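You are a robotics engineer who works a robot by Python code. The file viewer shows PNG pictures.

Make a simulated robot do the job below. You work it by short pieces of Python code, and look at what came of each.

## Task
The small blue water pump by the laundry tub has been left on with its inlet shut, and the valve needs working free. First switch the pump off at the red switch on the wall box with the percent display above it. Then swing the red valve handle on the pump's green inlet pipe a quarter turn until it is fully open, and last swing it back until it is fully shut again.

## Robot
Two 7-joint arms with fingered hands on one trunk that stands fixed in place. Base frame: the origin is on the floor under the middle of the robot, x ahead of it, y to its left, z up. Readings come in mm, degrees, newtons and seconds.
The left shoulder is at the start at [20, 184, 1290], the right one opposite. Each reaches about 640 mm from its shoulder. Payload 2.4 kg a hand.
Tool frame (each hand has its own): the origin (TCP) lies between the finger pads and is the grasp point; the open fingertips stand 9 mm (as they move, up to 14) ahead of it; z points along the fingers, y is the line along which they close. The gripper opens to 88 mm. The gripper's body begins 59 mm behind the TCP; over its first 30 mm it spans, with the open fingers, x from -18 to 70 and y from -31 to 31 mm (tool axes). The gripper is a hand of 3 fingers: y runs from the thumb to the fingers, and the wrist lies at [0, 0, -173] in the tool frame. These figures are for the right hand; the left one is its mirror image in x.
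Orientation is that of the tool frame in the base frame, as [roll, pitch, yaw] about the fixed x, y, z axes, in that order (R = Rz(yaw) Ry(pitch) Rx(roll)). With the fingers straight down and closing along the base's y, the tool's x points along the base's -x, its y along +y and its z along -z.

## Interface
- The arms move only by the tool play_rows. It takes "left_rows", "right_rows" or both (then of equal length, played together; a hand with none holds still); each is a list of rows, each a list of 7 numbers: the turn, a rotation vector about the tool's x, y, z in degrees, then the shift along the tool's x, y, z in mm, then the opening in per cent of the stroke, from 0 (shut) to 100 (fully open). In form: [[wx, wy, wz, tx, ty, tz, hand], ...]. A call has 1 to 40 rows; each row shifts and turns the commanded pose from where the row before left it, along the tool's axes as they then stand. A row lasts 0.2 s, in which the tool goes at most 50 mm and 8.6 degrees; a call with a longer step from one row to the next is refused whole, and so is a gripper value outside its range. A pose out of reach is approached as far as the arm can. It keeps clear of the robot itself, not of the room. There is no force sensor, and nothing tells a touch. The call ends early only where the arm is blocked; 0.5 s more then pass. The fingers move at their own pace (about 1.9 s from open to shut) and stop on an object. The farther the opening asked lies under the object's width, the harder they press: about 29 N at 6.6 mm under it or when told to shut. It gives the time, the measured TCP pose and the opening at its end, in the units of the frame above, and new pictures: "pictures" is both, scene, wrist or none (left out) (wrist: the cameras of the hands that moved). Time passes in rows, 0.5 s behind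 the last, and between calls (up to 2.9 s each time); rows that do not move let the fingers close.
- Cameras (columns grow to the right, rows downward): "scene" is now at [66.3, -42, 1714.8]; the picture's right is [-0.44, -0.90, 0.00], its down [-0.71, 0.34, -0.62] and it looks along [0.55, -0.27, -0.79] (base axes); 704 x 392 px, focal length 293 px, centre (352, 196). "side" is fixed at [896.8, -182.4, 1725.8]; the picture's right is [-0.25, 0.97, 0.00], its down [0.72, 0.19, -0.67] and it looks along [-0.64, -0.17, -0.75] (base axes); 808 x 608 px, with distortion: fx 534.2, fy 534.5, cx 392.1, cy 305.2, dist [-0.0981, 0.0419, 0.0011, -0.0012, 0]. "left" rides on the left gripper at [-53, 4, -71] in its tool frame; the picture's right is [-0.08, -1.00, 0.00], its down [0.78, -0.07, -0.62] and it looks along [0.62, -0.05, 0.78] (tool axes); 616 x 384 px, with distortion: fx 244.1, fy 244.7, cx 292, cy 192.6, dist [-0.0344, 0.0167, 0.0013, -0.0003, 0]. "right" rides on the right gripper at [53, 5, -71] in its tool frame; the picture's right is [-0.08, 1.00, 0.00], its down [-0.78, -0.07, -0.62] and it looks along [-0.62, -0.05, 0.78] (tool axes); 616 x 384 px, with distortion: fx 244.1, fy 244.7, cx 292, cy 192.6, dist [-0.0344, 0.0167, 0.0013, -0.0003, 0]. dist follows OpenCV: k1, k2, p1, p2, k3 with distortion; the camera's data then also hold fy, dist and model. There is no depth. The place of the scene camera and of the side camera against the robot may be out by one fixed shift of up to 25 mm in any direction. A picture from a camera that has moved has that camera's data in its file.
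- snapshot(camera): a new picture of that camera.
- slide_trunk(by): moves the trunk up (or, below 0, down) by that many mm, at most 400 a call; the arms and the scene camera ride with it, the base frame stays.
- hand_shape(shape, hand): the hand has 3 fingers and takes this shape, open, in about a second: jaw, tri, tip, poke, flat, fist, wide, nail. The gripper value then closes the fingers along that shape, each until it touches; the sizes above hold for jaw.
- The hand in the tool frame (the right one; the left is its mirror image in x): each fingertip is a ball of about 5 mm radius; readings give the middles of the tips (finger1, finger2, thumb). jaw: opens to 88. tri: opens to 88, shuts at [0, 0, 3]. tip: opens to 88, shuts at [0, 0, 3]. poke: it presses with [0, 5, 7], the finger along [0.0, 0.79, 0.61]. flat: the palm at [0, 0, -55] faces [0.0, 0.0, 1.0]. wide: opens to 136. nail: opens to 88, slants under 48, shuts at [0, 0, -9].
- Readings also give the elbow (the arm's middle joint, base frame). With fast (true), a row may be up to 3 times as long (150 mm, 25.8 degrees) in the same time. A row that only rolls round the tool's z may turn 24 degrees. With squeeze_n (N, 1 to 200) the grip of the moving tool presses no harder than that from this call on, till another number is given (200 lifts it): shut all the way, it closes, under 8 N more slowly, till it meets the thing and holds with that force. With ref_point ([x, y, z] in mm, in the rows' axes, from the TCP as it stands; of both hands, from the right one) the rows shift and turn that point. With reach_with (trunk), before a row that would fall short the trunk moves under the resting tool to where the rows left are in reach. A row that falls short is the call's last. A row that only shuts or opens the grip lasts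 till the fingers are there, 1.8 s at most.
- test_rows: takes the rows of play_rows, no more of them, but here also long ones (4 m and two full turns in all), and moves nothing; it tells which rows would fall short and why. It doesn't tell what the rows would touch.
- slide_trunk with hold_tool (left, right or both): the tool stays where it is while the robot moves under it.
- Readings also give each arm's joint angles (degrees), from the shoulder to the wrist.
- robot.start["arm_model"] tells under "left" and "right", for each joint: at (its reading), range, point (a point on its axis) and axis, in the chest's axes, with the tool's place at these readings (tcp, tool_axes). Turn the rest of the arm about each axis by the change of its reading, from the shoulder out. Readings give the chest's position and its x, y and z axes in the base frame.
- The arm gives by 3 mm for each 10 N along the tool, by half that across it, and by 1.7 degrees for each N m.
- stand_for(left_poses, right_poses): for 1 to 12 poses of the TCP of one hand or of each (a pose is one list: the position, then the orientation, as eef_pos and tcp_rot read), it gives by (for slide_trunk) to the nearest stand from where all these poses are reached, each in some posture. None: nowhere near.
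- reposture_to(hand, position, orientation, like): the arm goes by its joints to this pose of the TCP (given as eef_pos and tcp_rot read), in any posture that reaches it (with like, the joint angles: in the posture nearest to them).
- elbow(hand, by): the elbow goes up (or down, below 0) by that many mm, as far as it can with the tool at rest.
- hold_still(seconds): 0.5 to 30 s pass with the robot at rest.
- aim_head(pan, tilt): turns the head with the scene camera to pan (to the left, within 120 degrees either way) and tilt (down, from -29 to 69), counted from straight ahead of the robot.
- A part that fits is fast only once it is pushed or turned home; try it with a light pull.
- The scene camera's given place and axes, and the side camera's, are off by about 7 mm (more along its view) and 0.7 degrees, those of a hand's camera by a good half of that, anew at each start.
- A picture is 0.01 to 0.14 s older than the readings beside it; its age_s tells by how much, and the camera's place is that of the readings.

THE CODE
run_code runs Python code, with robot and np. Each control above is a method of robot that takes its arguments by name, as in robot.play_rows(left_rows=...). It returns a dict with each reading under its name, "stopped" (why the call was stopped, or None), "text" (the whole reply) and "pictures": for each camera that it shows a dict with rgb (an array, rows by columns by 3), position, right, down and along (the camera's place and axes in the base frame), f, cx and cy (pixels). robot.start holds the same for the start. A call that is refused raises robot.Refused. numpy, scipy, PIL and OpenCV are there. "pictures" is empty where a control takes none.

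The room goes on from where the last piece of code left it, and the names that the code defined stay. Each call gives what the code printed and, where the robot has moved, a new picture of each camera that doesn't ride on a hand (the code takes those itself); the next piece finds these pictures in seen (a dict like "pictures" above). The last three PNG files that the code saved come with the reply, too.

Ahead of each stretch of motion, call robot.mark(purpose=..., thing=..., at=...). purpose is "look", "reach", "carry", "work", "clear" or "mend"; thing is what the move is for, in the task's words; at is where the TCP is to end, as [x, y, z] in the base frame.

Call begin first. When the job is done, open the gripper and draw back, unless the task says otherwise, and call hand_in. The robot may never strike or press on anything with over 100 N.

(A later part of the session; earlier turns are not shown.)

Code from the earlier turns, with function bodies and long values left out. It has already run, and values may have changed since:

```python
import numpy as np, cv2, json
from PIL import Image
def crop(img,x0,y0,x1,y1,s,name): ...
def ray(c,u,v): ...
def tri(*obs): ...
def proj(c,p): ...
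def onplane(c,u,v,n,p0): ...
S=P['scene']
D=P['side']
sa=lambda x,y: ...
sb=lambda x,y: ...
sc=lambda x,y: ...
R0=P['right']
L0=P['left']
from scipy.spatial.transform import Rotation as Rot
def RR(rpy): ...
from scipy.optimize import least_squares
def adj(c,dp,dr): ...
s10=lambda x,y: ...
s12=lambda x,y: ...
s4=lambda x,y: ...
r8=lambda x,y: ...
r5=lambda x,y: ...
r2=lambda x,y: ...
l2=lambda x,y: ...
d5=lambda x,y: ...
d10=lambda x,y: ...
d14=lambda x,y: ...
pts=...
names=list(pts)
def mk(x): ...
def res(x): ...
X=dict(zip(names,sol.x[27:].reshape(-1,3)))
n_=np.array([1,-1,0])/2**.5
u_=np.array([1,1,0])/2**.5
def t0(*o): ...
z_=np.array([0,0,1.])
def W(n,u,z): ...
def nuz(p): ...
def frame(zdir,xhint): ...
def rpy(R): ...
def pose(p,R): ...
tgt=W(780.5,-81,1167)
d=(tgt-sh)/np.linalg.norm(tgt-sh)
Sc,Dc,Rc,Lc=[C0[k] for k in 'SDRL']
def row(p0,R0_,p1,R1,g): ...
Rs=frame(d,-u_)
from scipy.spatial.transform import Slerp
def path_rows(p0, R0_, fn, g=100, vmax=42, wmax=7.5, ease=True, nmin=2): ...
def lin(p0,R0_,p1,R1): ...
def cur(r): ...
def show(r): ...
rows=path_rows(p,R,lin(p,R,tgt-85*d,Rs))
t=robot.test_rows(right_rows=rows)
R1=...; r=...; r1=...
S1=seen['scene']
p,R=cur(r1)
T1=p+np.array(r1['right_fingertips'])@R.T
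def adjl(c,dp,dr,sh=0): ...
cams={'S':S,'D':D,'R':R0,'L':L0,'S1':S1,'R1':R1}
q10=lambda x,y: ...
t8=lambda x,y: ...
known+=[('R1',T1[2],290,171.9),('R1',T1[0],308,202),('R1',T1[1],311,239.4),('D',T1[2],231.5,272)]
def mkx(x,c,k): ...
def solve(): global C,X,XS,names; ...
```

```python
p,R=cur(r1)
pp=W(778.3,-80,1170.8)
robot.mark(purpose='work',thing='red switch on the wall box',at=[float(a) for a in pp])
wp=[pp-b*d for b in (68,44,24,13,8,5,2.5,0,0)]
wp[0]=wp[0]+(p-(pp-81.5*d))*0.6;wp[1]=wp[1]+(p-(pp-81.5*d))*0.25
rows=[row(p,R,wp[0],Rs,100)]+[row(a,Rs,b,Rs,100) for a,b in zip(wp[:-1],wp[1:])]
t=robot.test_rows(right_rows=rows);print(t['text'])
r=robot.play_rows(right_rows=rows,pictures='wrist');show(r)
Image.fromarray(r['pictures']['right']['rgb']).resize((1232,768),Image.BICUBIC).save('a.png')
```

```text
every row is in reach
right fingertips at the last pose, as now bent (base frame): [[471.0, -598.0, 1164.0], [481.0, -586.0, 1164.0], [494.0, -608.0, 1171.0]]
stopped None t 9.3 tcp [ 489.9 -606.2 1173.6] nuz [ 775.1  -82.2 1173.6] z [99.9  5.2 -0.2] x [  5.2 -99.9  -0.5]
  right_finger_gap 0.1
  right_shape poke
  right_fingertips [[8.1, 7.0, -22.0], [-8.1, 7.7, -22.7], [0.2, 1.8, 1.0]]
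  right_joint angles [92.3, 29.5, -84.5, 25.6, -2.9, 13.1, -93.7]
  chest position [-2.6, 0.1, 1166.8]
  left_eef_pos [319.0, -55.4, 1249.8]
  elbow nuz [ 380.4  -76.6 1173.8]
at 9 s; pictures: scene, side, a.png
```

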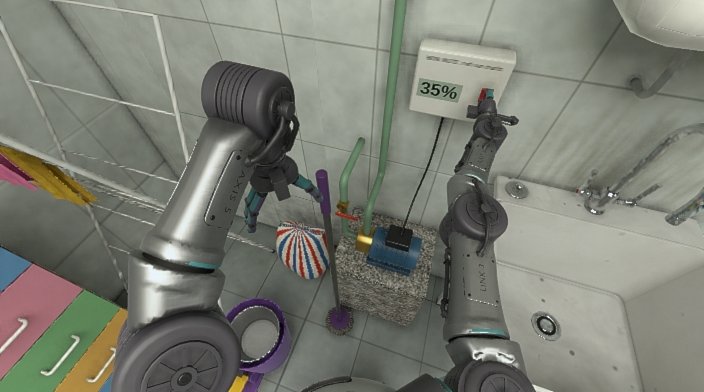

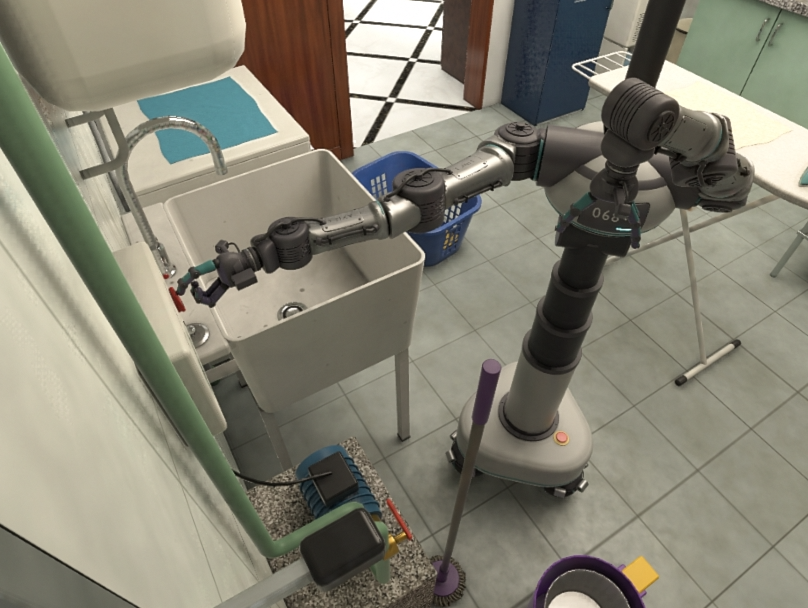

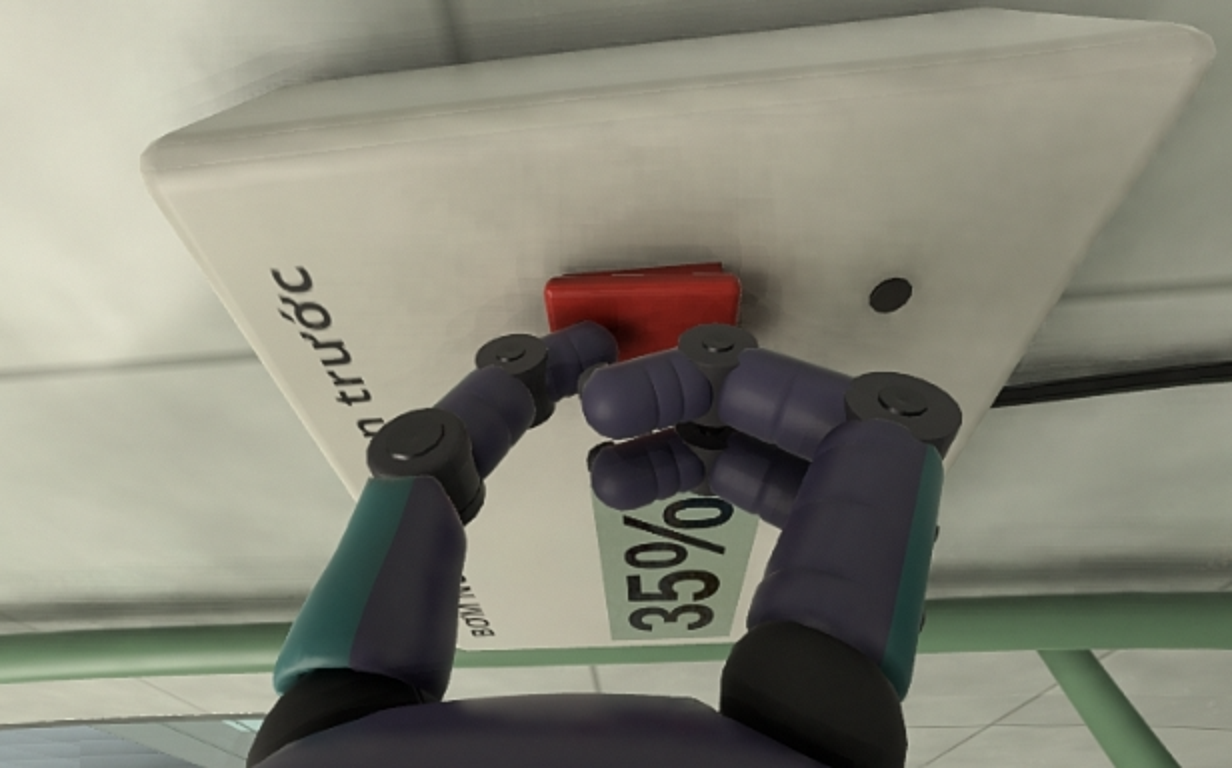

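```python
r2_=r;S2=seen['scene'];R2=r['pictures']['right']
AM=robot.start['arm_model']['right']
def fk(q,chest):
    M=np.eye(3);t=np.zeros(3);pts_=[];axs=[]
    for i in range(7):
        a=np.array(AM['axis'][i]);a=a/np.linalg.norm(a);c=np.array(AM['point'][i])
        pts_.append(M@c+t+chest);axs.append(M@a)
        Q=Rot.from_rotvec(a*np.radians(q[i]-AM['at'][i])).as_matrix()
        t=M@(c-Q@c)+t;M=M@Q
    return M@np.array(AM['tcp'])+t+chest,M@np.array(AM['tool_axes']).T,np.array(pts_),np.array(axs)
p,R,J,A=fk(r1['right_joint angles'],np.array(r1['chest position']));print(p,r1['right_eef_pos'],nuz(R[:,2]*100),nuz(J[3]))
def ik(p,R,chest,q0,elb=None):
    def f(q):
        pp,RR_,J,A=fk(q,chest)
        e=list(pp-p)+list(200*Rot.from_matrix(RR_@R.T).as_rotvec())
        e+=list(0.02*(q-q0)) if elb is None else list(0.01*(J[3]-elb))+list(0.001*(q-q0))
        return e
    lo,hi=np.array(AM['range']).T
    s=least_squares(f,np.clip(q0,lo+.1,hi-.1),bounds=(lo,hi));return s.x,np.linalg.norm(s.fun[:6])
PV=np.array([596.,251,752])
def vpose(th,beta,gam,rad=52,depth=8,PV=PV):
    a=np.radians(th);b=np.radians(beta);g=np.radians(gam)
    h=W(0,-np.cos(a),np.sin(a))
    z=W(np.cos(g)*np.cos(b),np.cos(g)*np.sin(b),-np.sin(g))
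    return W(*PV)+rad*h+depth*z,frame(z,h)
chest=np.array([.8,.2,880])
q0=np.array(r1['right_joint angles'])
for nm,elb in(('in',W(200,300,880)),('down',W(320,0,400)),('out',W(450,-300,800)),('up',W(320,0,1300))):
    q=q0.copy()
    for th in (0,45,90,0,-45,-90):
        p,R=vpose(th,45+5*abs(th)/90,8)
        q,e=ik(p,R,chest,q,elb);_,_,J,A=fk(q,chest)
        print(nm,th,q.round(0),round(e,1),'elbow',nuz(J[3]),'wrist',nuz(J[5]))
# ironing board and rack
print('iron',[onplane(C['D'],a,b,z_,[0,0,880]).round(0) for a,b in((720,160),(800,205),(600,75))])
print('rack',tri((C['S'],179,65),(C['S1'],157,14)),tri((C['S'],194,145),(C['S1'],176,115)))
Image.fromarray(S1['rgb'][:,:352]).resize((1056,1176),Image.BICUBIC).save('a.png')
Image.fromarray(S['rgb'][:,:352]).resize((1056,1176),Image.BICUBIC).save('b.png')
```

```text
[ 432.61811649 -551.57288731 1168.80388973] [433.1, -552.5, 1167.5] [99.9  5.4  0. ] [ 337.3   27.8 1181.7]
in 0 [  84.  -19.  -74.   71.    5.   53. -100.] 0.0 elbow [270.   87.  846.7] wrist [480.4  83.3 775. ]
in 45 [  86.  -20.  -80.   71.   -1.   53. -152.] 0.0 elbow [268.3  89.7 859.1] wrist [485.5  93.7 811.8]
in 90 [  77.  -18. -101.   59.    3.   46. -172.] 0.0 elbow [272.9  82.4 833. ] wrist [490.9 125.8 827.1]
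in 0 [  84.  -19.  -74.   71.    5.   53. -100.] 0.0 elbow [270.   87.  846.7] wrist [480.4  83.3 775. ]
in -45 [ 80. -14. -70.  60.   8.  50. -57.] 0.0 elbow [283.4  74.  828.7] wrist [485.6  93.6 738.2]
in -90 [ 76.  -8. -69.  40.  10.  39. -31.] 0.1 elbow [300.5  55.1 813.6] wrist [490.9 125.7 723. ]
down 0 [  45.   -5. -147.   71.   25.   40.  -41.] 0.0 elbow [272.9  19.2 727.8] wrist [480.4  83.3 775. ]
down 45 [  51.   -5. -147.   71.   21.   45.  -99.] 0.0 elbow [282.  31. 748.] wrist [485.5  93.7 811.8]
down 90 [  59.   -6. -147.   59.   19.   41. -138.] 0.0 elbow [291.2  43.3 774.6] wrist [490.9 125.8 827. ]
down 0 [  45.   -5. -147.   71.   25.   40.  -41.] 0.0 elbow [272.9  19.2 727.8] wrist [480.4  83.3 775. ]
down -45 [  45.   -3. -147.   60.   36.   34.   -3.] 0.0 elbow [278.2  14.2 728. ] wrist [485.6  93.6 738.2]
down -90 [  53.   -1. -147.   40.   49.   25.   12.] 0.1 elbow [297.1  21.3 754.3] wrist [490.9 125.7 722.9]
out 0 [ 109.   22.    8.   71.  -23.   42. -172.] 0.1 elbow [360.5 -21.7 929.9] wrist [480.5  83.3 775. ]
out 45 [ 100.  -14.  -54.   71.  -10.   51. -172.] 0.1 elbow [284.5  78.6 905.4] wrist [485.6  93.7 811.8]
out 90 [  59.   -5. -147.   59.   19.   41. -138.] 0.0 elbow [291.2  43.3 774.7] wrist [490.9 125.8 827.1]
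out 0 [  45.   -5. -147.   71.   25.   40.  -41.] 0.0 elbow [272.9  19.2 727.8] wrist [480.5  83.3 775. ]
out -45 [  45.   -3. -147.   60.   36.   34.   -3.] 0.0 elbow [278.3  14.1 728. ] wrist [485.6  93.6 738.2]
out -90 [  53.   -1. -147.   40.   49.   25.   12.] 0.0 elbow [297.3  21.3 754.4] wrist [491.  125.7 722.9]
up 0 [ 110.   13.   -6.   71.  -20.   46. -159.] 0.0 elbow [345.1   6.2 933.7] wrist [480.4  83.3 775. ]
up 45 [ 100.  -14.  -54.   71.  -10.   51. -172.] 0.1 elbow [284.5  78.6 905.5] wrist [485.6  93.7 811.9]
up 90 [  77.  -18. -101.   59.    3.   46. -172.] 0.1 elbow [273.   82.4 833.1] wrist [490.9 125.8 827.1]
up 0 [ 110.   13.   -6.   71.  -20.   46. -159.] 0.0 elbow [345.1   6.2 933.7] wrist [480.4  83.3 775. ]
up -45 [  99.   13.   -3.   60.  -22.   45. -107.] 0.1 elbow [348.7  11.2 892.8] wrist [485.6  93.6 738.2]
up -90 [ 89.  10.   1.  40. -27.  36. -71.] 0.1 elbow [340.6  20.3 848.4] wrist [490.9 125.7 723. ]
iron [array([-570.,  394.,  880.]), array([-405.,  573.,  880.]), array([-1026.,    59.,   880.])]
rack (array([ 956.8,   39. , 1301.1]), [2.8, 2.8]) (array([ 975.3,  114.4, 1029.7]), [1.0, 1.0])
at 9 s; pictures: a.png, b.png
```

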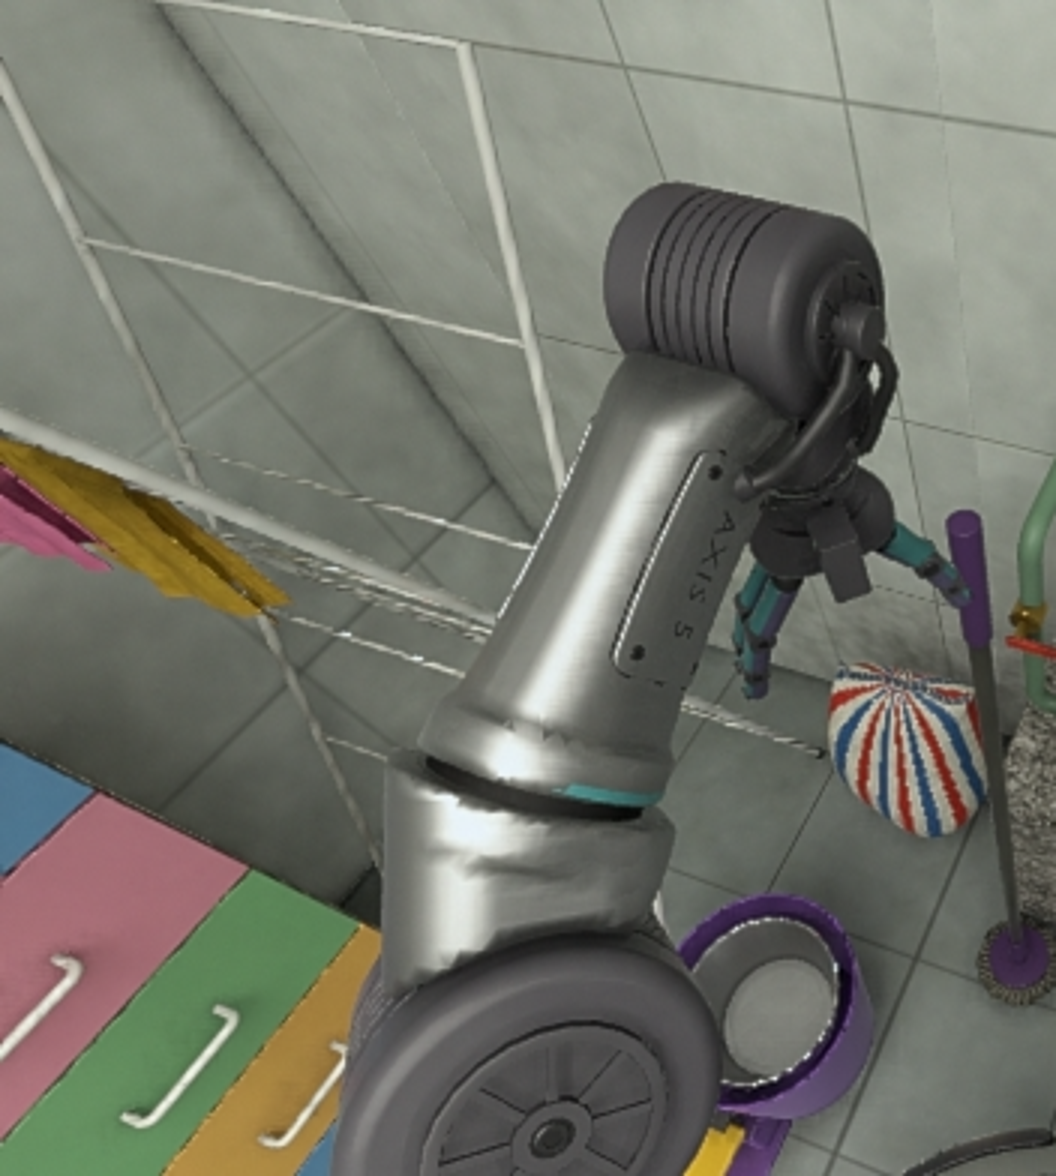

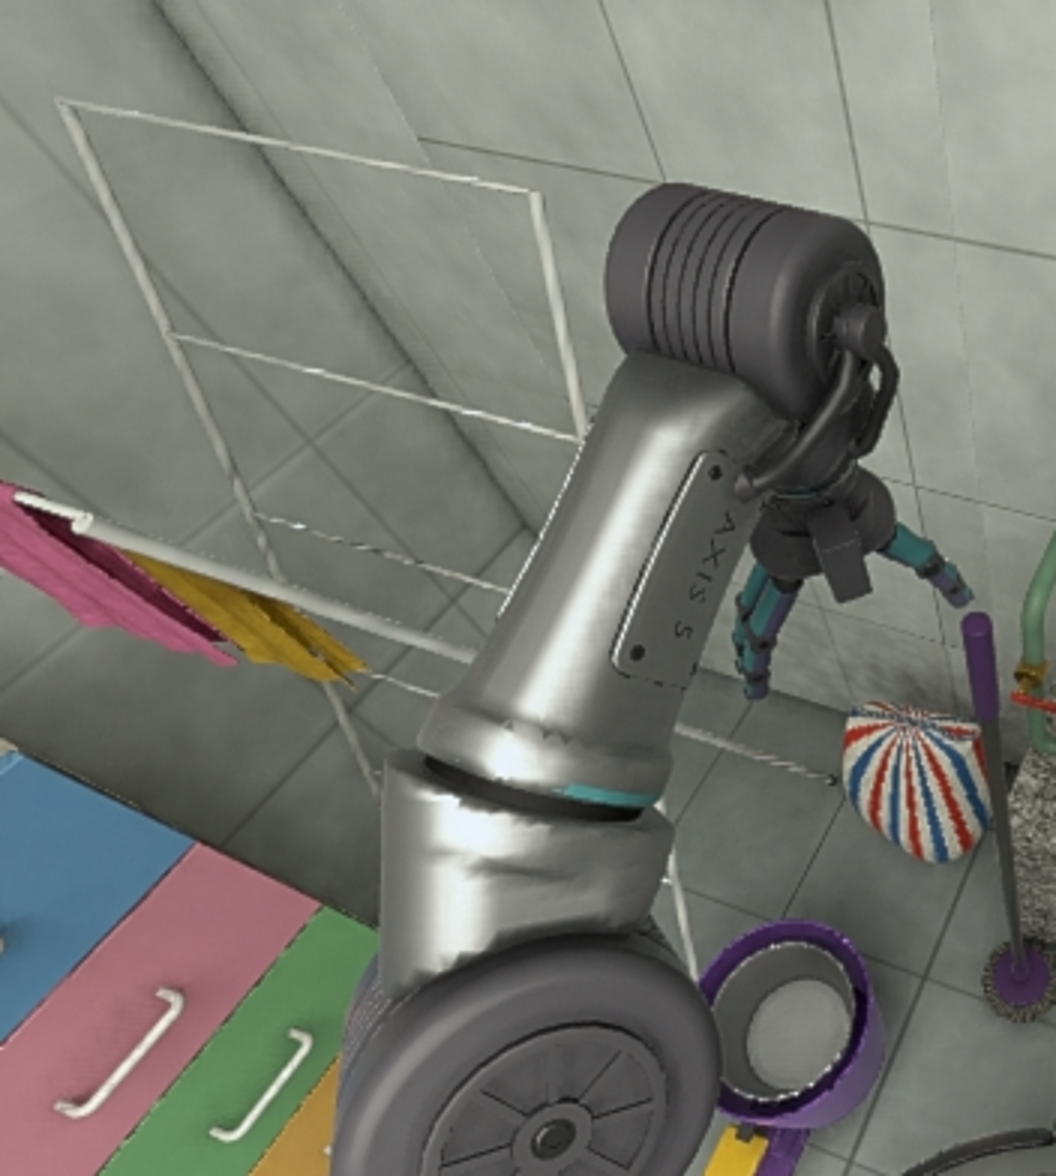

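```python
p,R=cur(r2_)
pb=pp-100*d
robot.mark(purpose='clear',thing='red switch on the wall box',at=[float(a) for a in pb])
rows=[[0,0,0,0,0,-s,100] for s in (8,22,34,26,10)]
r=robot.play_rows(right_rows=rows,pictures='wrist');show(r)
R3=r['pictures']['right']
pg,Rg=vpose(0,45,8)
robot.mark(purpose='reach',thing='red valve handle',at=[float(a) for a in pg])
r=robot.slide_trunk(by=-288);show(r)
r=robot.hand_shape(shape='jaw',hand='right');show(r)
r4=r
R4=robot.snapshot(camera='right')['pictures']['right']
Image.fromarray(R3['rgb']).save('a.png')
Image.fromarray(R4['rgb']).resize((1232,768),Image.BICUBIC).save('b.png')
```

```text
stopped None t 10.6 tcp [ 416.4 -540.  1170.5] nuz [ 676.3  -87.4 1170.5] z [99.9  5.2 -0.3] x [  5.2 -99.9  -0.5]
  right_finger_gap 0.1
  right_shape poke
  right_fingertips [[8.1, 7.0, -22.0], [-8.1, 7.7, -22.7], [-0.1, -0.1, 2.8]]
  right_joint angles [94.5, -1.7, -86.1, 91.1, -1.1, 47.4, -94.8]
  chest position [0.7, -0.3, 1166.7]
  left_eef_pos [320.2, -57.6, 1248.4]
  elbow nuz [ 326.8   38.3 1187.6]
stopped None t 14.7 tcp [ 418.6 -540.1  885. ] nuz [677.9 -85.9 885. ] z [99.9  5.2 -0.3] x [  5.2 -99.9  -0.5]
  right_finger_gap 0.1
  right_shape poke
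  right_fingertips [[8.1, 7.0, -22.0], [-8.1, 7.7, -22.7], [-0.1, -0.1, 2.8]]
  right_joint angles [95.4, -1.6, -85.3, 91.0, -1.3, 47.3, -95.9]
  chest position [1.1, -0.2, 879.3]
  left_eef_pos [321.2, -58.2, 960.5]
  elbow nuz [327.8  40.2 900.2]
stopped None t 15.6 tcp [ 418.6 -540.1  884.6] nuz [677.9 -85.9 884.6] z [99.9  5.2 -0.3] x [  5.2 -99.9  -0.5]
  right_finger_gap 87.0
  right_shape jaw
  right_fingertips [[8.0, 48.1, 4.8], [-8.1, 47.9, 4.1], [-0.4, -49.0, 2.7]]
  right_joint angles [95.4, -1.5, -85.3, 91.0, -1.2, 47.3, -95.9]
  chest position [1.1, -0.2, 879.3]
  left_eef_pos [321.2, -58.2, 960.2]
  elbow nuz [327.8  40.2 900.2]
at 16 s; pictures: scene, side, a.png, b.png
```

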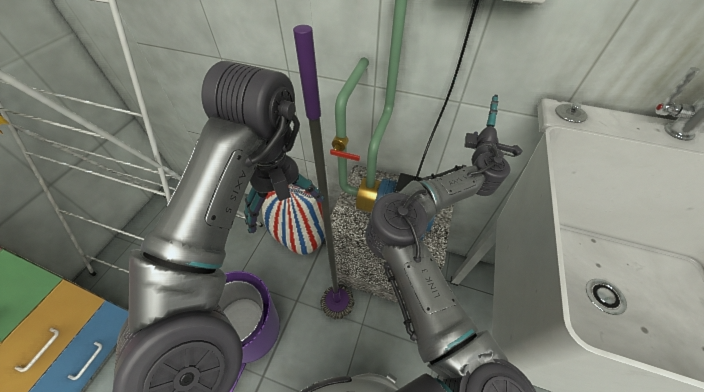

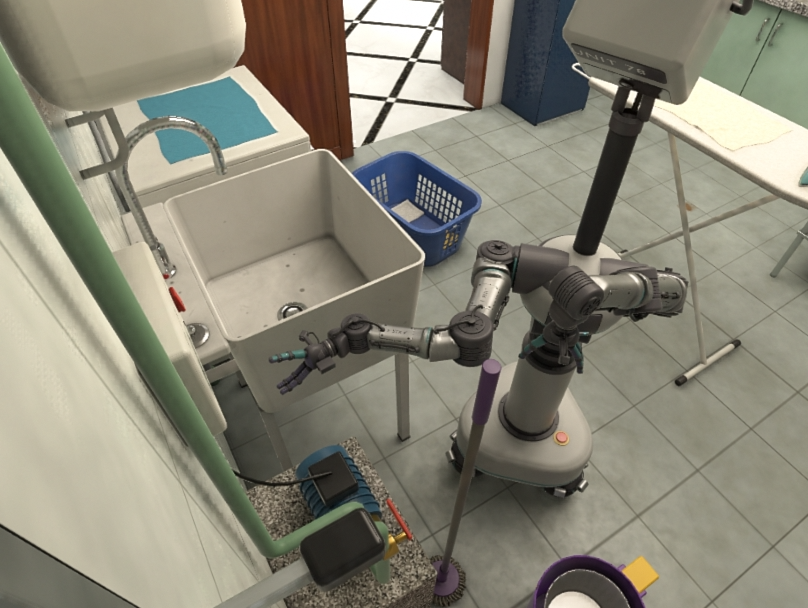

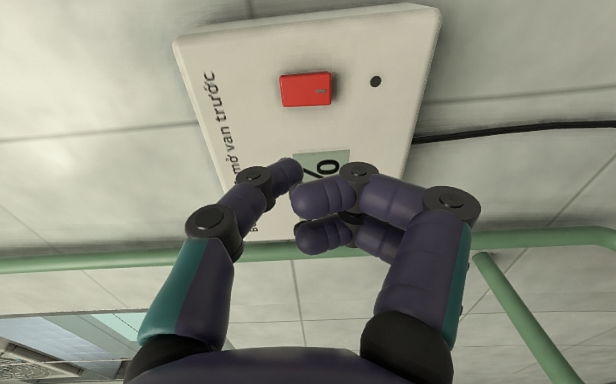

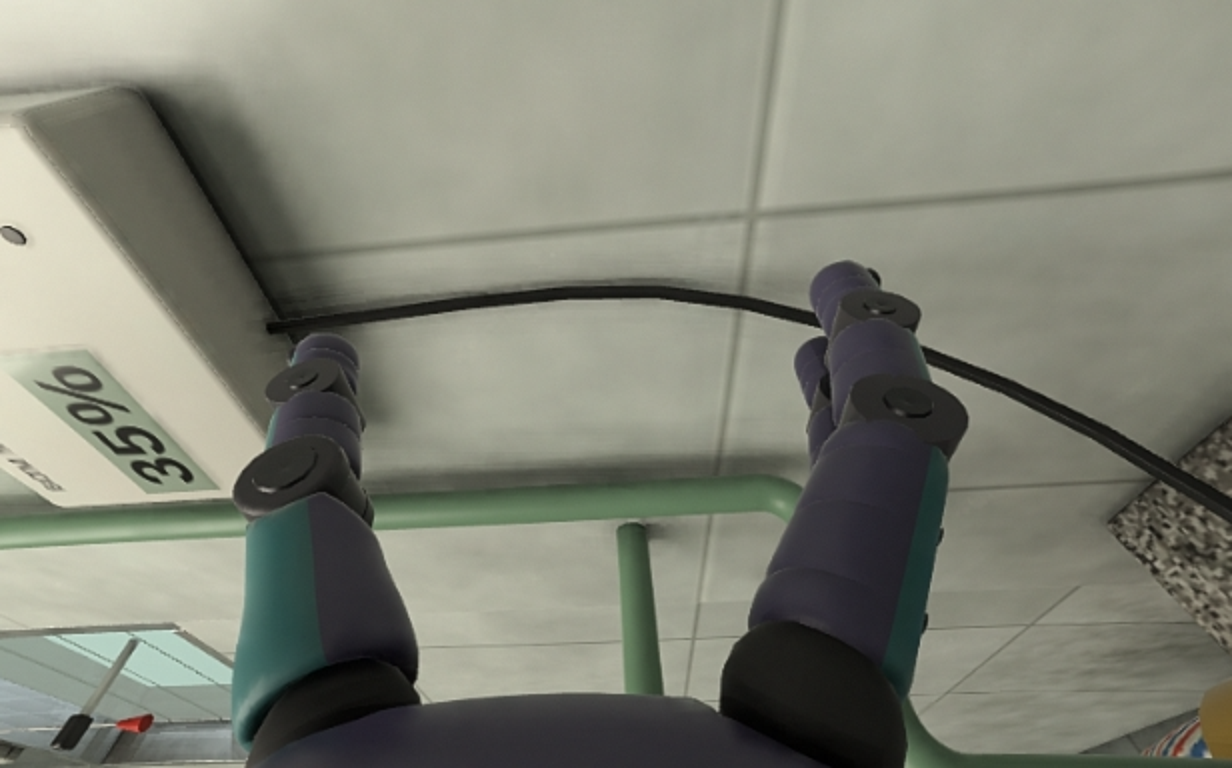

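```python
S4=seen['scene'];D4=seen['side']
crop(S4['rgb'],310,115,390,195,12,'a.png')
cS=mkx(XS,S4,'S')
print(proj(cS,[X['htip'],X['hroot'],X['moptop']]))
p,R=cur(r4)
pg,Rg=vpose(0,45,8)
pre=pg-65*Rg[:,2]
def bez(p0,R0_,pc,p1,R1):
    sl=Slerp([0,1],Rot.from_matrix([R0_,R1]))
    return lambda s:((1-s)**2*p0+2*s*(1-s)*pc+s*s*p1,sl(s).as_matrix())
pc=W(540,40,790)
f=bez(p,R,pc,pre,Rg)
rows=path_rows(p,R,f,g=50)
q=np.array(r4['right_joint angles']);ch=np.array(r4['chest position'])
for s in np.linspace(0,1,7):
    a,b=f(s);q,e=ik(a,b,ch,q);_,_,J,A=fk(q,ch)
    print(round(s,2),nuz(a),q.round(0),round(e,1),'elb',nuz(J[3]),'wr',nuz(J[5]),'cam',nuz(a+b@[70,0,-71]))
for sg in (1,-1):
    ps=[(pre,Rg),(pg,Rg)]+[vpose(sg*th,45+5*th/90,8) for th in range(10,101,10)]
    rr=rows+[row(*a,*b,25) for a,b in zip(ps[:-1],ps[1:])]
    print(sg,len(rows),len(rr),robot.test_rows(right_rows=rr)['text'])
```

```text
[[358.25378479 157.18726791]
 [330.91635275 152.12822506]
 [301.95375009  29.3708189 ]]
0.0 [677.9 -85.9 884.6] [ 96.  -1. -85.  91.  -1.  47. -96.] 0.0 elb [328.3  38.9 900.4] wr [505.  -95.  885.2] cam [ 610.7 -159.5  884.5]
0.17 [636.2 -44.1 854.9] [ 93. -12. -82. 104.   1.  57. -96.] 0.0 elb [298.4  69.6 888.4] wr [465.8 -74.  860.5] cam [ 578.3 -125.3  855.8]
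0.33 [603.1  -2.7 828.7] [ 91. -20. -80. 112.   4.  64. -97.] 0.0 elb [271.1  89.3 877.4] wr [437.7 -52.9 839. ] cam [555.4 -90.3 830.3]
0.5 [578.5  38.3 806.1] [  97.  -23.  -68.  114.    5.   69. -107.] 0.0 elb [256.7  96.7 898.8] wr [420.7 -31.4 820.7] cam [541.7 -54.3 808. ]
0.67 [562.5  78.9 787.1] [ 103.  -23.  -57.  113.    3.   71. -115.] 0.0 elb [253.3  96.2 916. ] wr [414.7  -9.4 805.4] cam [537.1 -17.5 788.9]
0.83 [555.  119.2 771.7] [ 103.  -23.  -53.  107.    1.   71. -117.] 0.0 elb [252.6  96.8 914.3] wr [419.5  13.6 793.2] cam [541.4  20.4 773. ]
1.0 [556.1 159.1 759.9] [ 101.  -22.  -53.   98.   -2.   70. -116.] 0.0 elb [258.   95.2 905.8] wr [434.9  37.8 784.1] cam [554.4  59.4 760.3]
1 11 22 every row is in reach
right fingertips at the last pose, as now bent (base frame): [[622.0, -282.0, 813.0], [620.0, -284.0, 797.0], [609.0, -188.0, 795.0]]
-1 11 22 every row is in reach
right fingertips at the last pose, as now bent (base frame): [[611.0, -188.0, 695.0], [614.0, -189.0, 711.0], [619.0, -285.0, 692.0]]
at 16 s; pictures: scene, side, a.png
```

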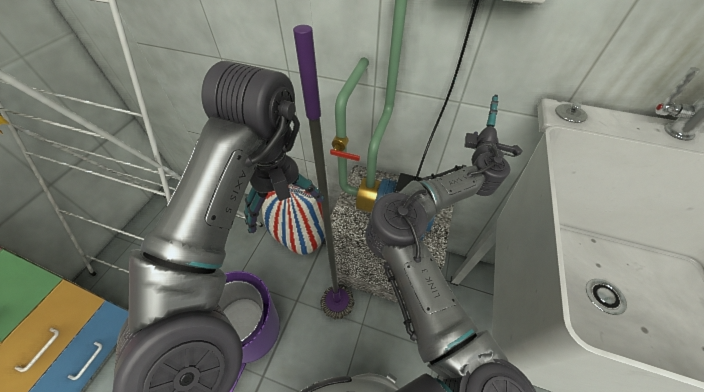

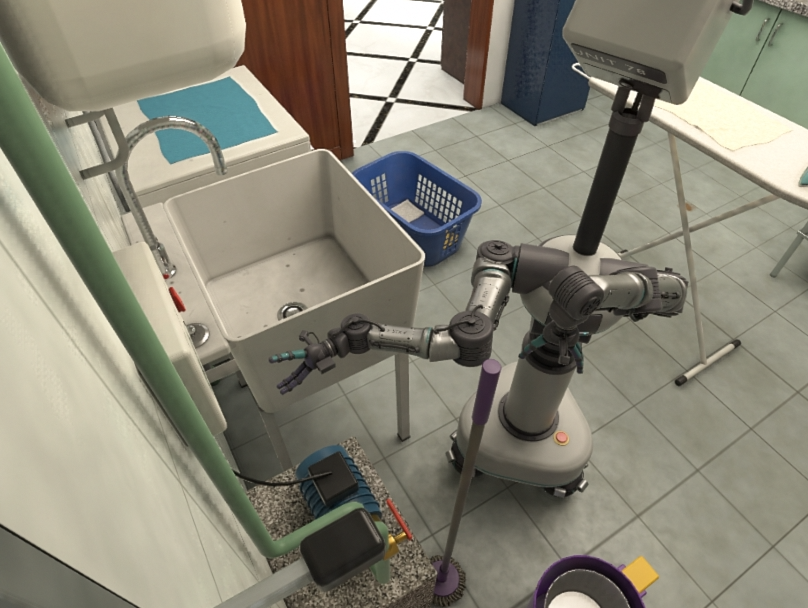

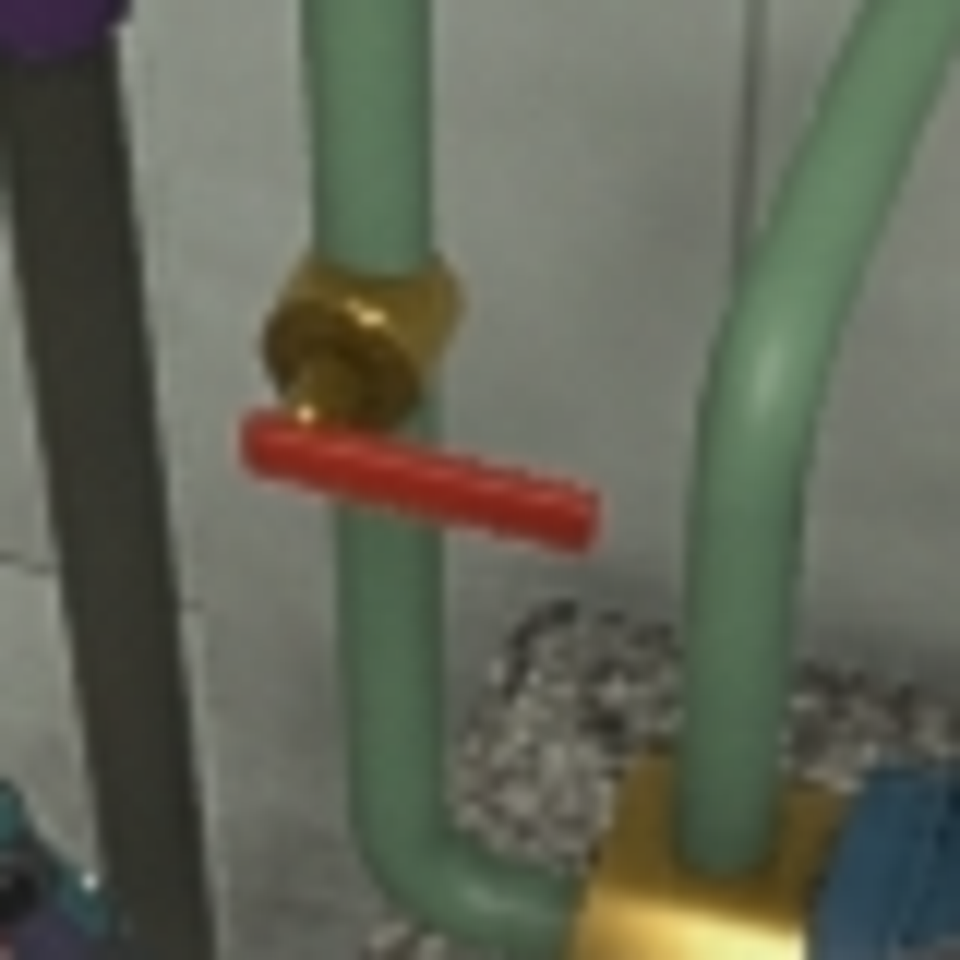

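```python
r=robot.elbow(hand='right',by=-100);show(r)
p,R=cur(r)
f=bez(p,R,W(575,50,800),pre,Rg)
rows=path_rows(p,R,f,g=lambda s:100-55*s,vmax=36)
t=robot.test_rows(right_rows=rows);print(len(rows),t['text'])
assert t['text'].startswith('every row')
r=robot.play_rows(right_rows=rows,pictures='wrist');show(r)
r5_=r;R5=r['pictures']['right']
Image.fromarray(R5['rgb']).resize((1232,768),Image.BICUBIC).save('a.png')
```

```text
stopped None t 16.8 tcp [ 418.6 -540.2  884.9] nuz [678.  -86.  884.9] z [99.9  5.2 -0.3] x [  5.2 -99.9  -0.5]
  right_finger_gap 87.8
  right_shape jaw
  right_fingertips [[7.6, 49.1, 2.2], [-7.5, 48.7, 2.9], [0.3, -50.2, 2.4]]
  right_joint angles [68.4, 3.4, -114.7, 91.0, -1.2, 47.9, -55.6]
  chest position [1.0, -0.0, 879.5]
  left_eef_pos [321.2, -58.1, 960.2]
  elbow nuz [333.5  15.6 800.6]
12 every row is in reach
right fingertips at the last pose, as now bent (base frame): [[501.0, -282.0, 709.0], [501.0, -266.0, 711.0], [515.0, -287.0, 807.0]]
stopped None t 19.6 tcp [ 505.6 -280.   759.3] nuz [555.5 159.5 759.3] z [ 70.2  70.  -13.6] x [ 68.5 -71.5 -14.1]
  right_finger_gap 37.9
  right_shape jaw
  right_fingertips [[8.2, 23.1, 2.9], [-7.7, 23.2, 3.2], [0.0, -25.3, 2.4]]
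  right_joint angles [45.7, -22.1, -127.0, 97.9, 19.5, 60.5, -56.0]
  chest position [1.0, -0.2, 879.0]
  left_eef_pos [321.3, -58.2, 960.1]
  elbow nuz [218.2  57.7 731.9]
at 20 s; pictures: scene, side, a.png
```

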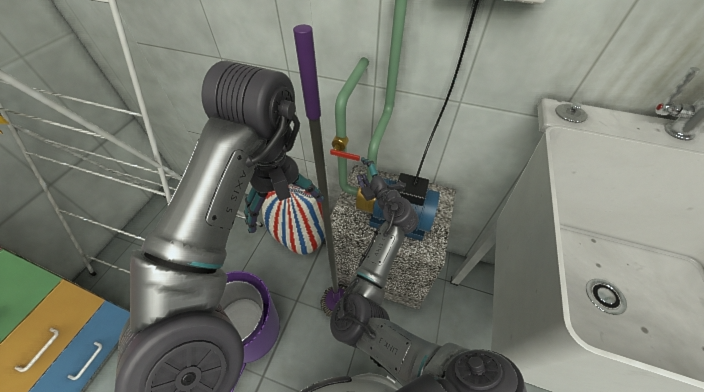

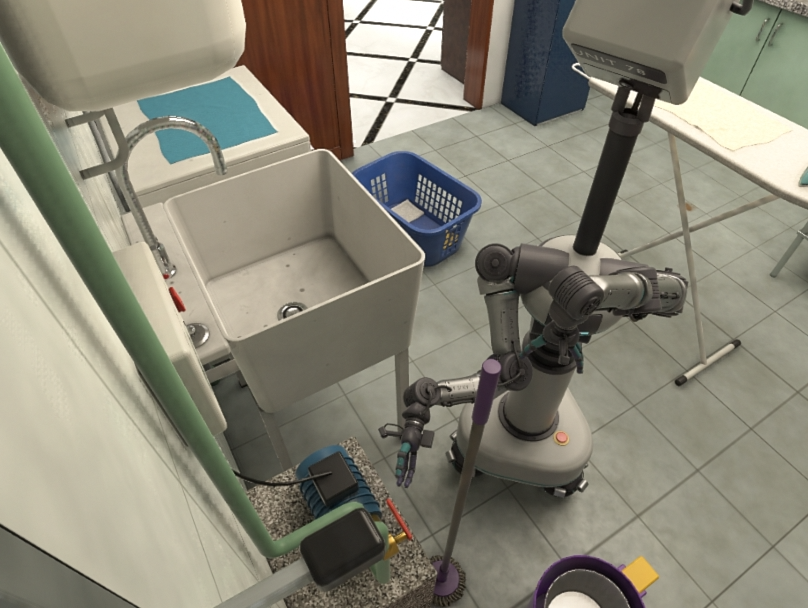

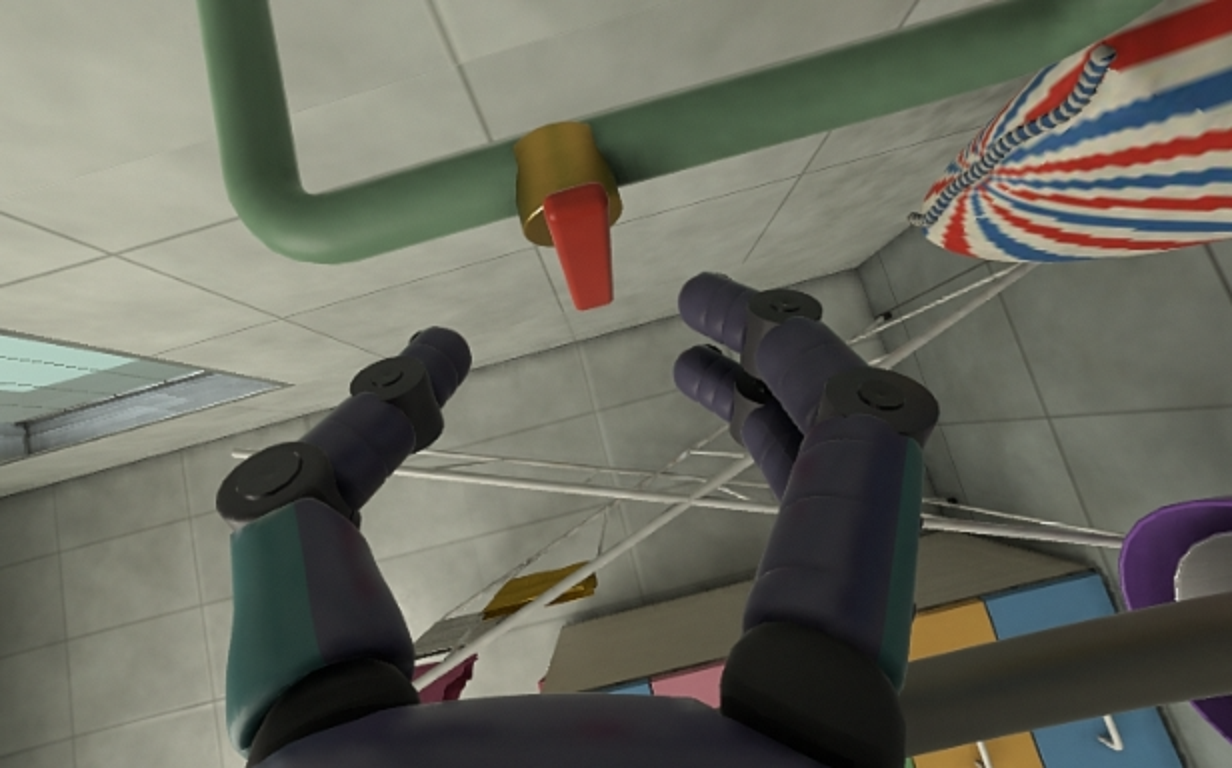

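```python
S5=seen['scene'];D5=seen['side']
crop(R5['rgb'],240,50,330,165,10,'a.png')
crop(R5['rgb'],190,125,400,225,6,'b.png')
crop(D5['rgb'],370,400,470,570,7,'c.png')
p,R=cur(r5_);T5=p+np.array(r5_['right_fingertips'])@R.T
c5=mkx(XS,R5,'R');print(proj(c5,T5),proj(c5,[X['htip'],X['hroot']]),proj(C['D'],T5))
```

```text
[[349.39368513 148.28941543]
 [347.15216976 184.58819209]
 [218.87419427 177.74074634]] [[276.82767964 105.26213937]
 [296.19563084 148.53486839]] [[398.41401563 482.49673772]
 [406.376465   484.30196222]
 [398.20452049 475.04288817]]
at 20 s; pictures: a.png, b.png, c.png
```

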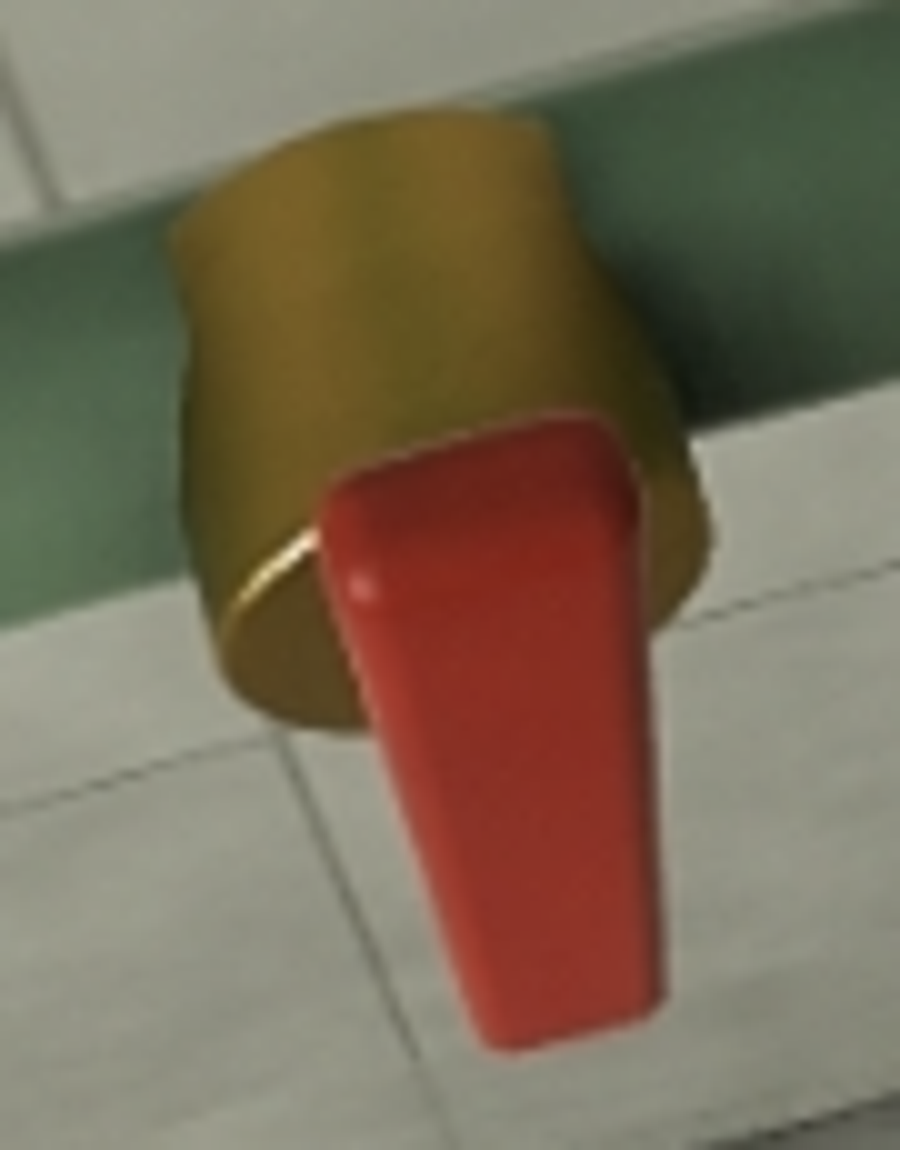

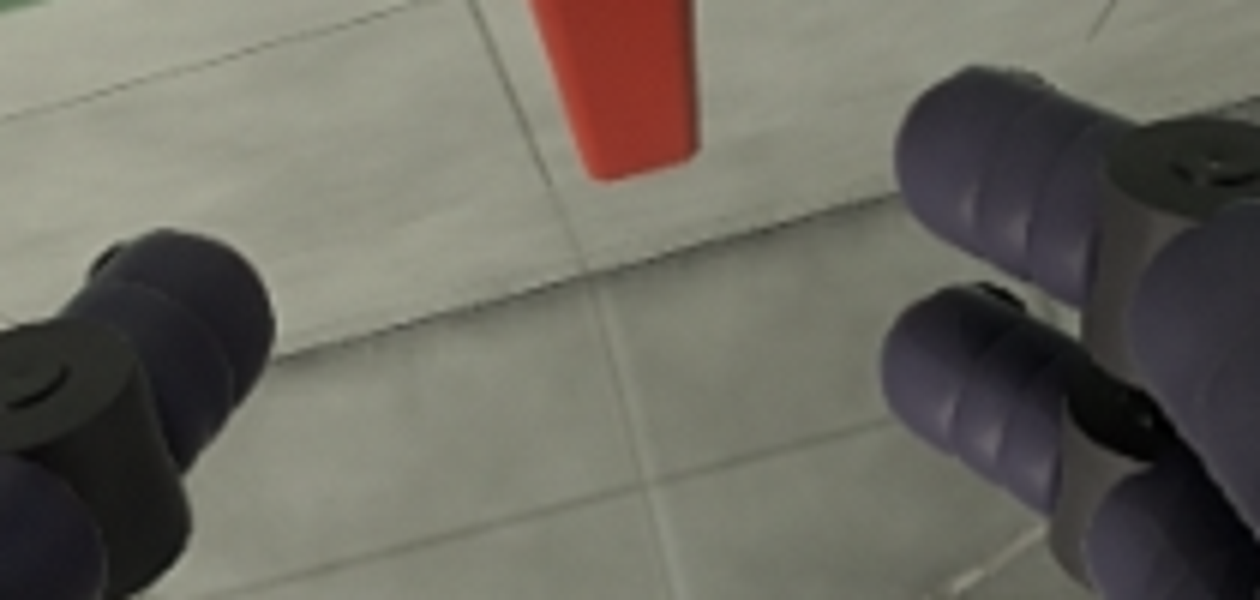

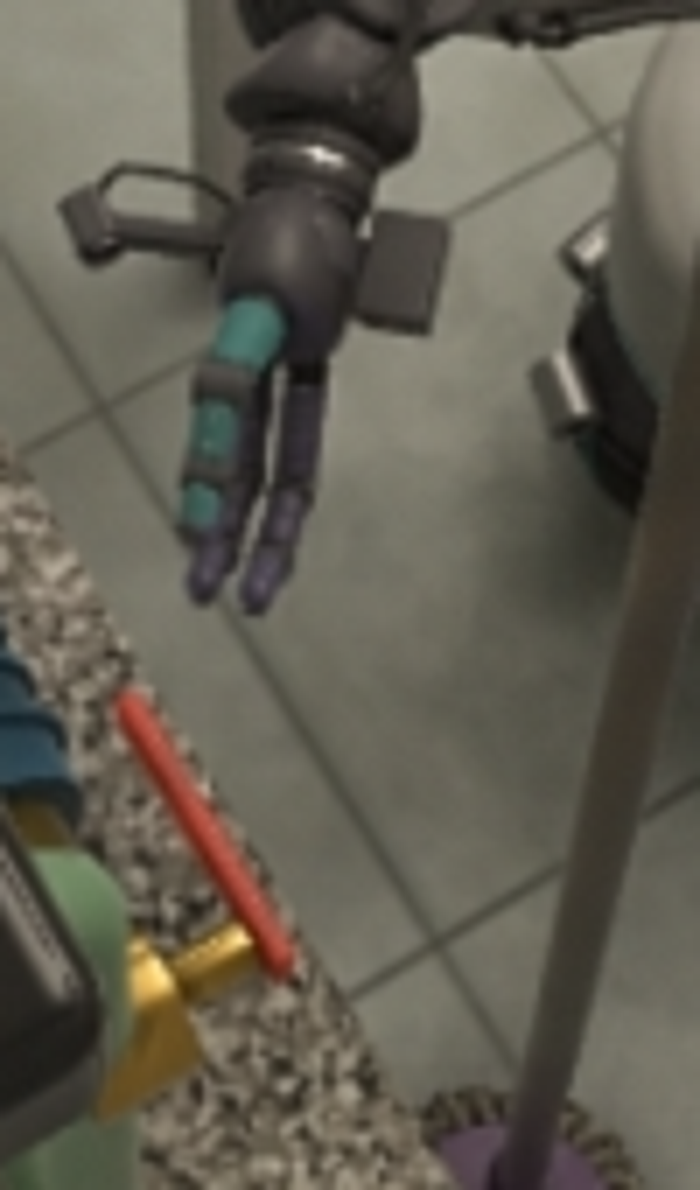

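```python
cams.update({'S4':S4,'R5':R5})
known+=[('R5',T5[2],220.8,177.5),('R5',T5[0],354.2,150.8),('R5',T5[1],350,185.3),('D',T5[2],398.6,473.6),('D',T5[0],399.3,483.6),('D',T5[1],406.7,485.1)]
v12=lambda x,y:('S4',310+x/12,115+y/12)
pts['htip']+=[('R5',288,100.5),v12(595,522)];pts['hroot']+=[('R5',297.5,150.5),v12(245,442)]
pts['moptop']+=[('S4',303,29.5)]
pts['bodyface']=[('R5',240+468/10,50+590/10),v12(342,366)]
solve()
print('pipe u at n=650',[nuz(onplane(C['S4'],310+a/12,115+b/12,n_,650*n_)) for a,b in((367,20),(390,600),(400,800))])
print('stem',[nuz(onplane(C['D'],360+a/10,485+b/10,z_,[0,0,750])) for a,b in((455,497),(360,552))])
for k,uv in(('R5',[(1000/2,685/2),(1200/2,640/2)]),('S4',[(310+140/12,115+700/12),(310+80/12,115+200/12)])):
    for a,b in uv:print('mop',k,nuz(onplane(C[k],a,b,n_ if k=='R5' else n_,449.6*n_)),nuz(onplane(C[k],a,b,u_,219.7*u_)))
```

```text
[ -0.5    1.43  -0.51  -0.27   0.1    0.48  -1.18   1.83  -0.53  -0.32
  -0.55   0.47   1.5    2.59   0.02  -0.03  -0.54  -0.38  -0.34  -0.27
  -0.51   0.06  -0.04  -0.05   6.21   2.48 -10.35] 31.749235702429736
led [ 789.6  -80.3 1110.4] [('S', [0.1, -0.3]), ('R', [-0.1, -0.3]), ('D', [0.1, 0.1]), ('R1', [-0.0, 0.1]), ('S1', [0.1, -0.1])]
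dTL [ 789.2   84.2 1175. ] [('S', [-0.1, -0.2]), ('R', [0.1, -0.2]), ('S1', [0.2, -0.1])]
dTR [ 787.   -25.1 1176.4] [('S', [-0.1, 0.1]), ('R', [-0.0, 0.0]), ('S1', [0.0, -0.0])]
dBR [ 787.2  -25.4 1127.3] [('S', [0.1, -0.1]), ('R', [0.1, -0.1]), ('S1', [0.0, -0.0])]
dBL [ 789.3   84.1 1126.2] [('S', [0.1, -0.0]), ('R', [-0.0, 0.0]), ('S1', [-0.1, 0.1])]
swTL [ 779.9  -69.8 1176.8] [('S', [-0.4, -0.0]), ('R', [0.1, 0.5]), ('D', [-0.2, -0.4]), ('R1', [0.4, 0.1]), ('S1', [0.2, 0.4])]
swTR [ 780.4  -90.9 1177.3] [('S', [0.1, 0.2]), ('R', [0.6, 0.4]), ('D', [-0.8, -0.5]), ('R1', [0.4, 0.2]), ('S1', [0.2, 0.5])]
swBL [ 784.   -70.2 1142.7] [('S', [-0.1, 0.1]), ('R', [-0.2, 0.6]), ('D', [0.4, -0.1]), ('R1', [0.3, -0.4]), ('S1', [-0.4, -0.3])]
htip [596.1 181.7 750.9] [('S', [-0.1, 0.1]), ('D', [-0.2, 0.1]), ('R', [-0.5, -1.5]), ('R5', [-0.4, 0.1]), ('S4', [-0.6, 0.1])]
hroot [595.7 260.1 750.4] [('S', [0.1, -0.1]), ('D', [0.9, 0.0]), ('R', [0.5, 0.1]), ('R5', [-0.2, -0.6]), ('S4', [0.4, 0.3])]
cable [651.6  31.  643. ] [('S', [-0.9, -0.3]), ('D', [-0.7, -0.2]), ('R', [0.5, -0.8])]
tbFR [610.8  -9.4 628.2] [('S', [0.1, 0.9]), ('D', [0.2, 0.0]), ('R', [-0.4, 0.9])]
tbFL [612.1  74.8 629.2] [('S', [0.4, -0.3]), ('D', [0.4, 0.1]), ('R', [-0.1, -0.1])]
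tbBR [687.2  -6.7 635.2] [('S', [0.2, 0.8]), ('D', [0.1, 0.1]), ('R', [-0.1, 0.8])]
moptop [ 449.3  219.  1119.8] [('S', [0.1, -0.0]), ('D', [-0.0, -0.0]), ('S4', [-0.1, 0.0])]
bend [814.9 158.3 755.2] [('S', [0.5, -1.7]), ('D', [0.6, 0.1]), ('R', [-0.6, -0.5])]
drain [ 526.7 -487.8  572.1] [('S', [-2.6, -3.2]), ('D', [0.6, 0.1]), ('R', [-0.7, -2.9]), ('L', [0.5, -0.2])]
estop [-14.4 125.2 295.4] [('D', [-0.7, -0.2]), ('L', [-1.4, -0.2])]
pipewall [846.8 249.8 872.5] [('S', [0.1, -0.4]), ('R', [0.2, 0.3]), ('R1', [0.2, 0.0])]
knob [ 784.8 -279.4  869.3] [('D', [-0.4, -0.2]), ('R', [0.5, -0.3])]
swBR [ 784.8  -90.7 1143.1] [('R1', [0.1, 0.5]), ('S1', [0.1, -0.2]), ('R', [-0.5, -0.2]), ('S', [0.2, 0.0])]
bodyface [626.1 249.6 750.4] [('R5', [-0.0, -0.0]), ('S4', [-0.0, 0.0])]
[('D', [0.5, -0.1]), ('D', [-0.0, 0.9]), ('D', [-0.9, 0.1]), ('D', [0.3, -0.1]), ('D', [0.1, 0.6]), ('S', [-0.9, -0.5]), ('S', [0.3, -0.2]), ('S', [1.3, -0.1]), ('S', [-0.5, 0.2]), ('R1', [0.0, 2.7]), ('R1', [1.5, -2.7]), ('R1', [3.0, 0.6]), ('D', [-0.2, 0.8]), ('R5', [-0.3, 0.6]), ('R5', [-3.4, -1.7]), ('R5', [-1.6, -0.1]), ('D', [-0.0, 1.7]), ('D', [-0.5, -0.8]), ('D', [0.1, -0.5])]
pipe u at n=650 [array([650. , 249.4, 827.7]), array([650. , 249.8, 651.2]), array([650. , 249.3, 574.2])]
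stem [array([600.9, 250.2, 750. ]), array([620.2, 249.9, 750. ])]
mop R5 [449.6 220.6 671.4] [450.1 219.7 671.9]
mop R5 [449.6 222.3 617.6] [451.1 219.7 620. ]
mop S4 [449.6 218.3 834.9] [452.2 219.7 831.6]
mop S4 [449.6 217.7 946.5] [453.4 219.7 943. ]
at 20 s; pictures: none, as the robot has not moved
```

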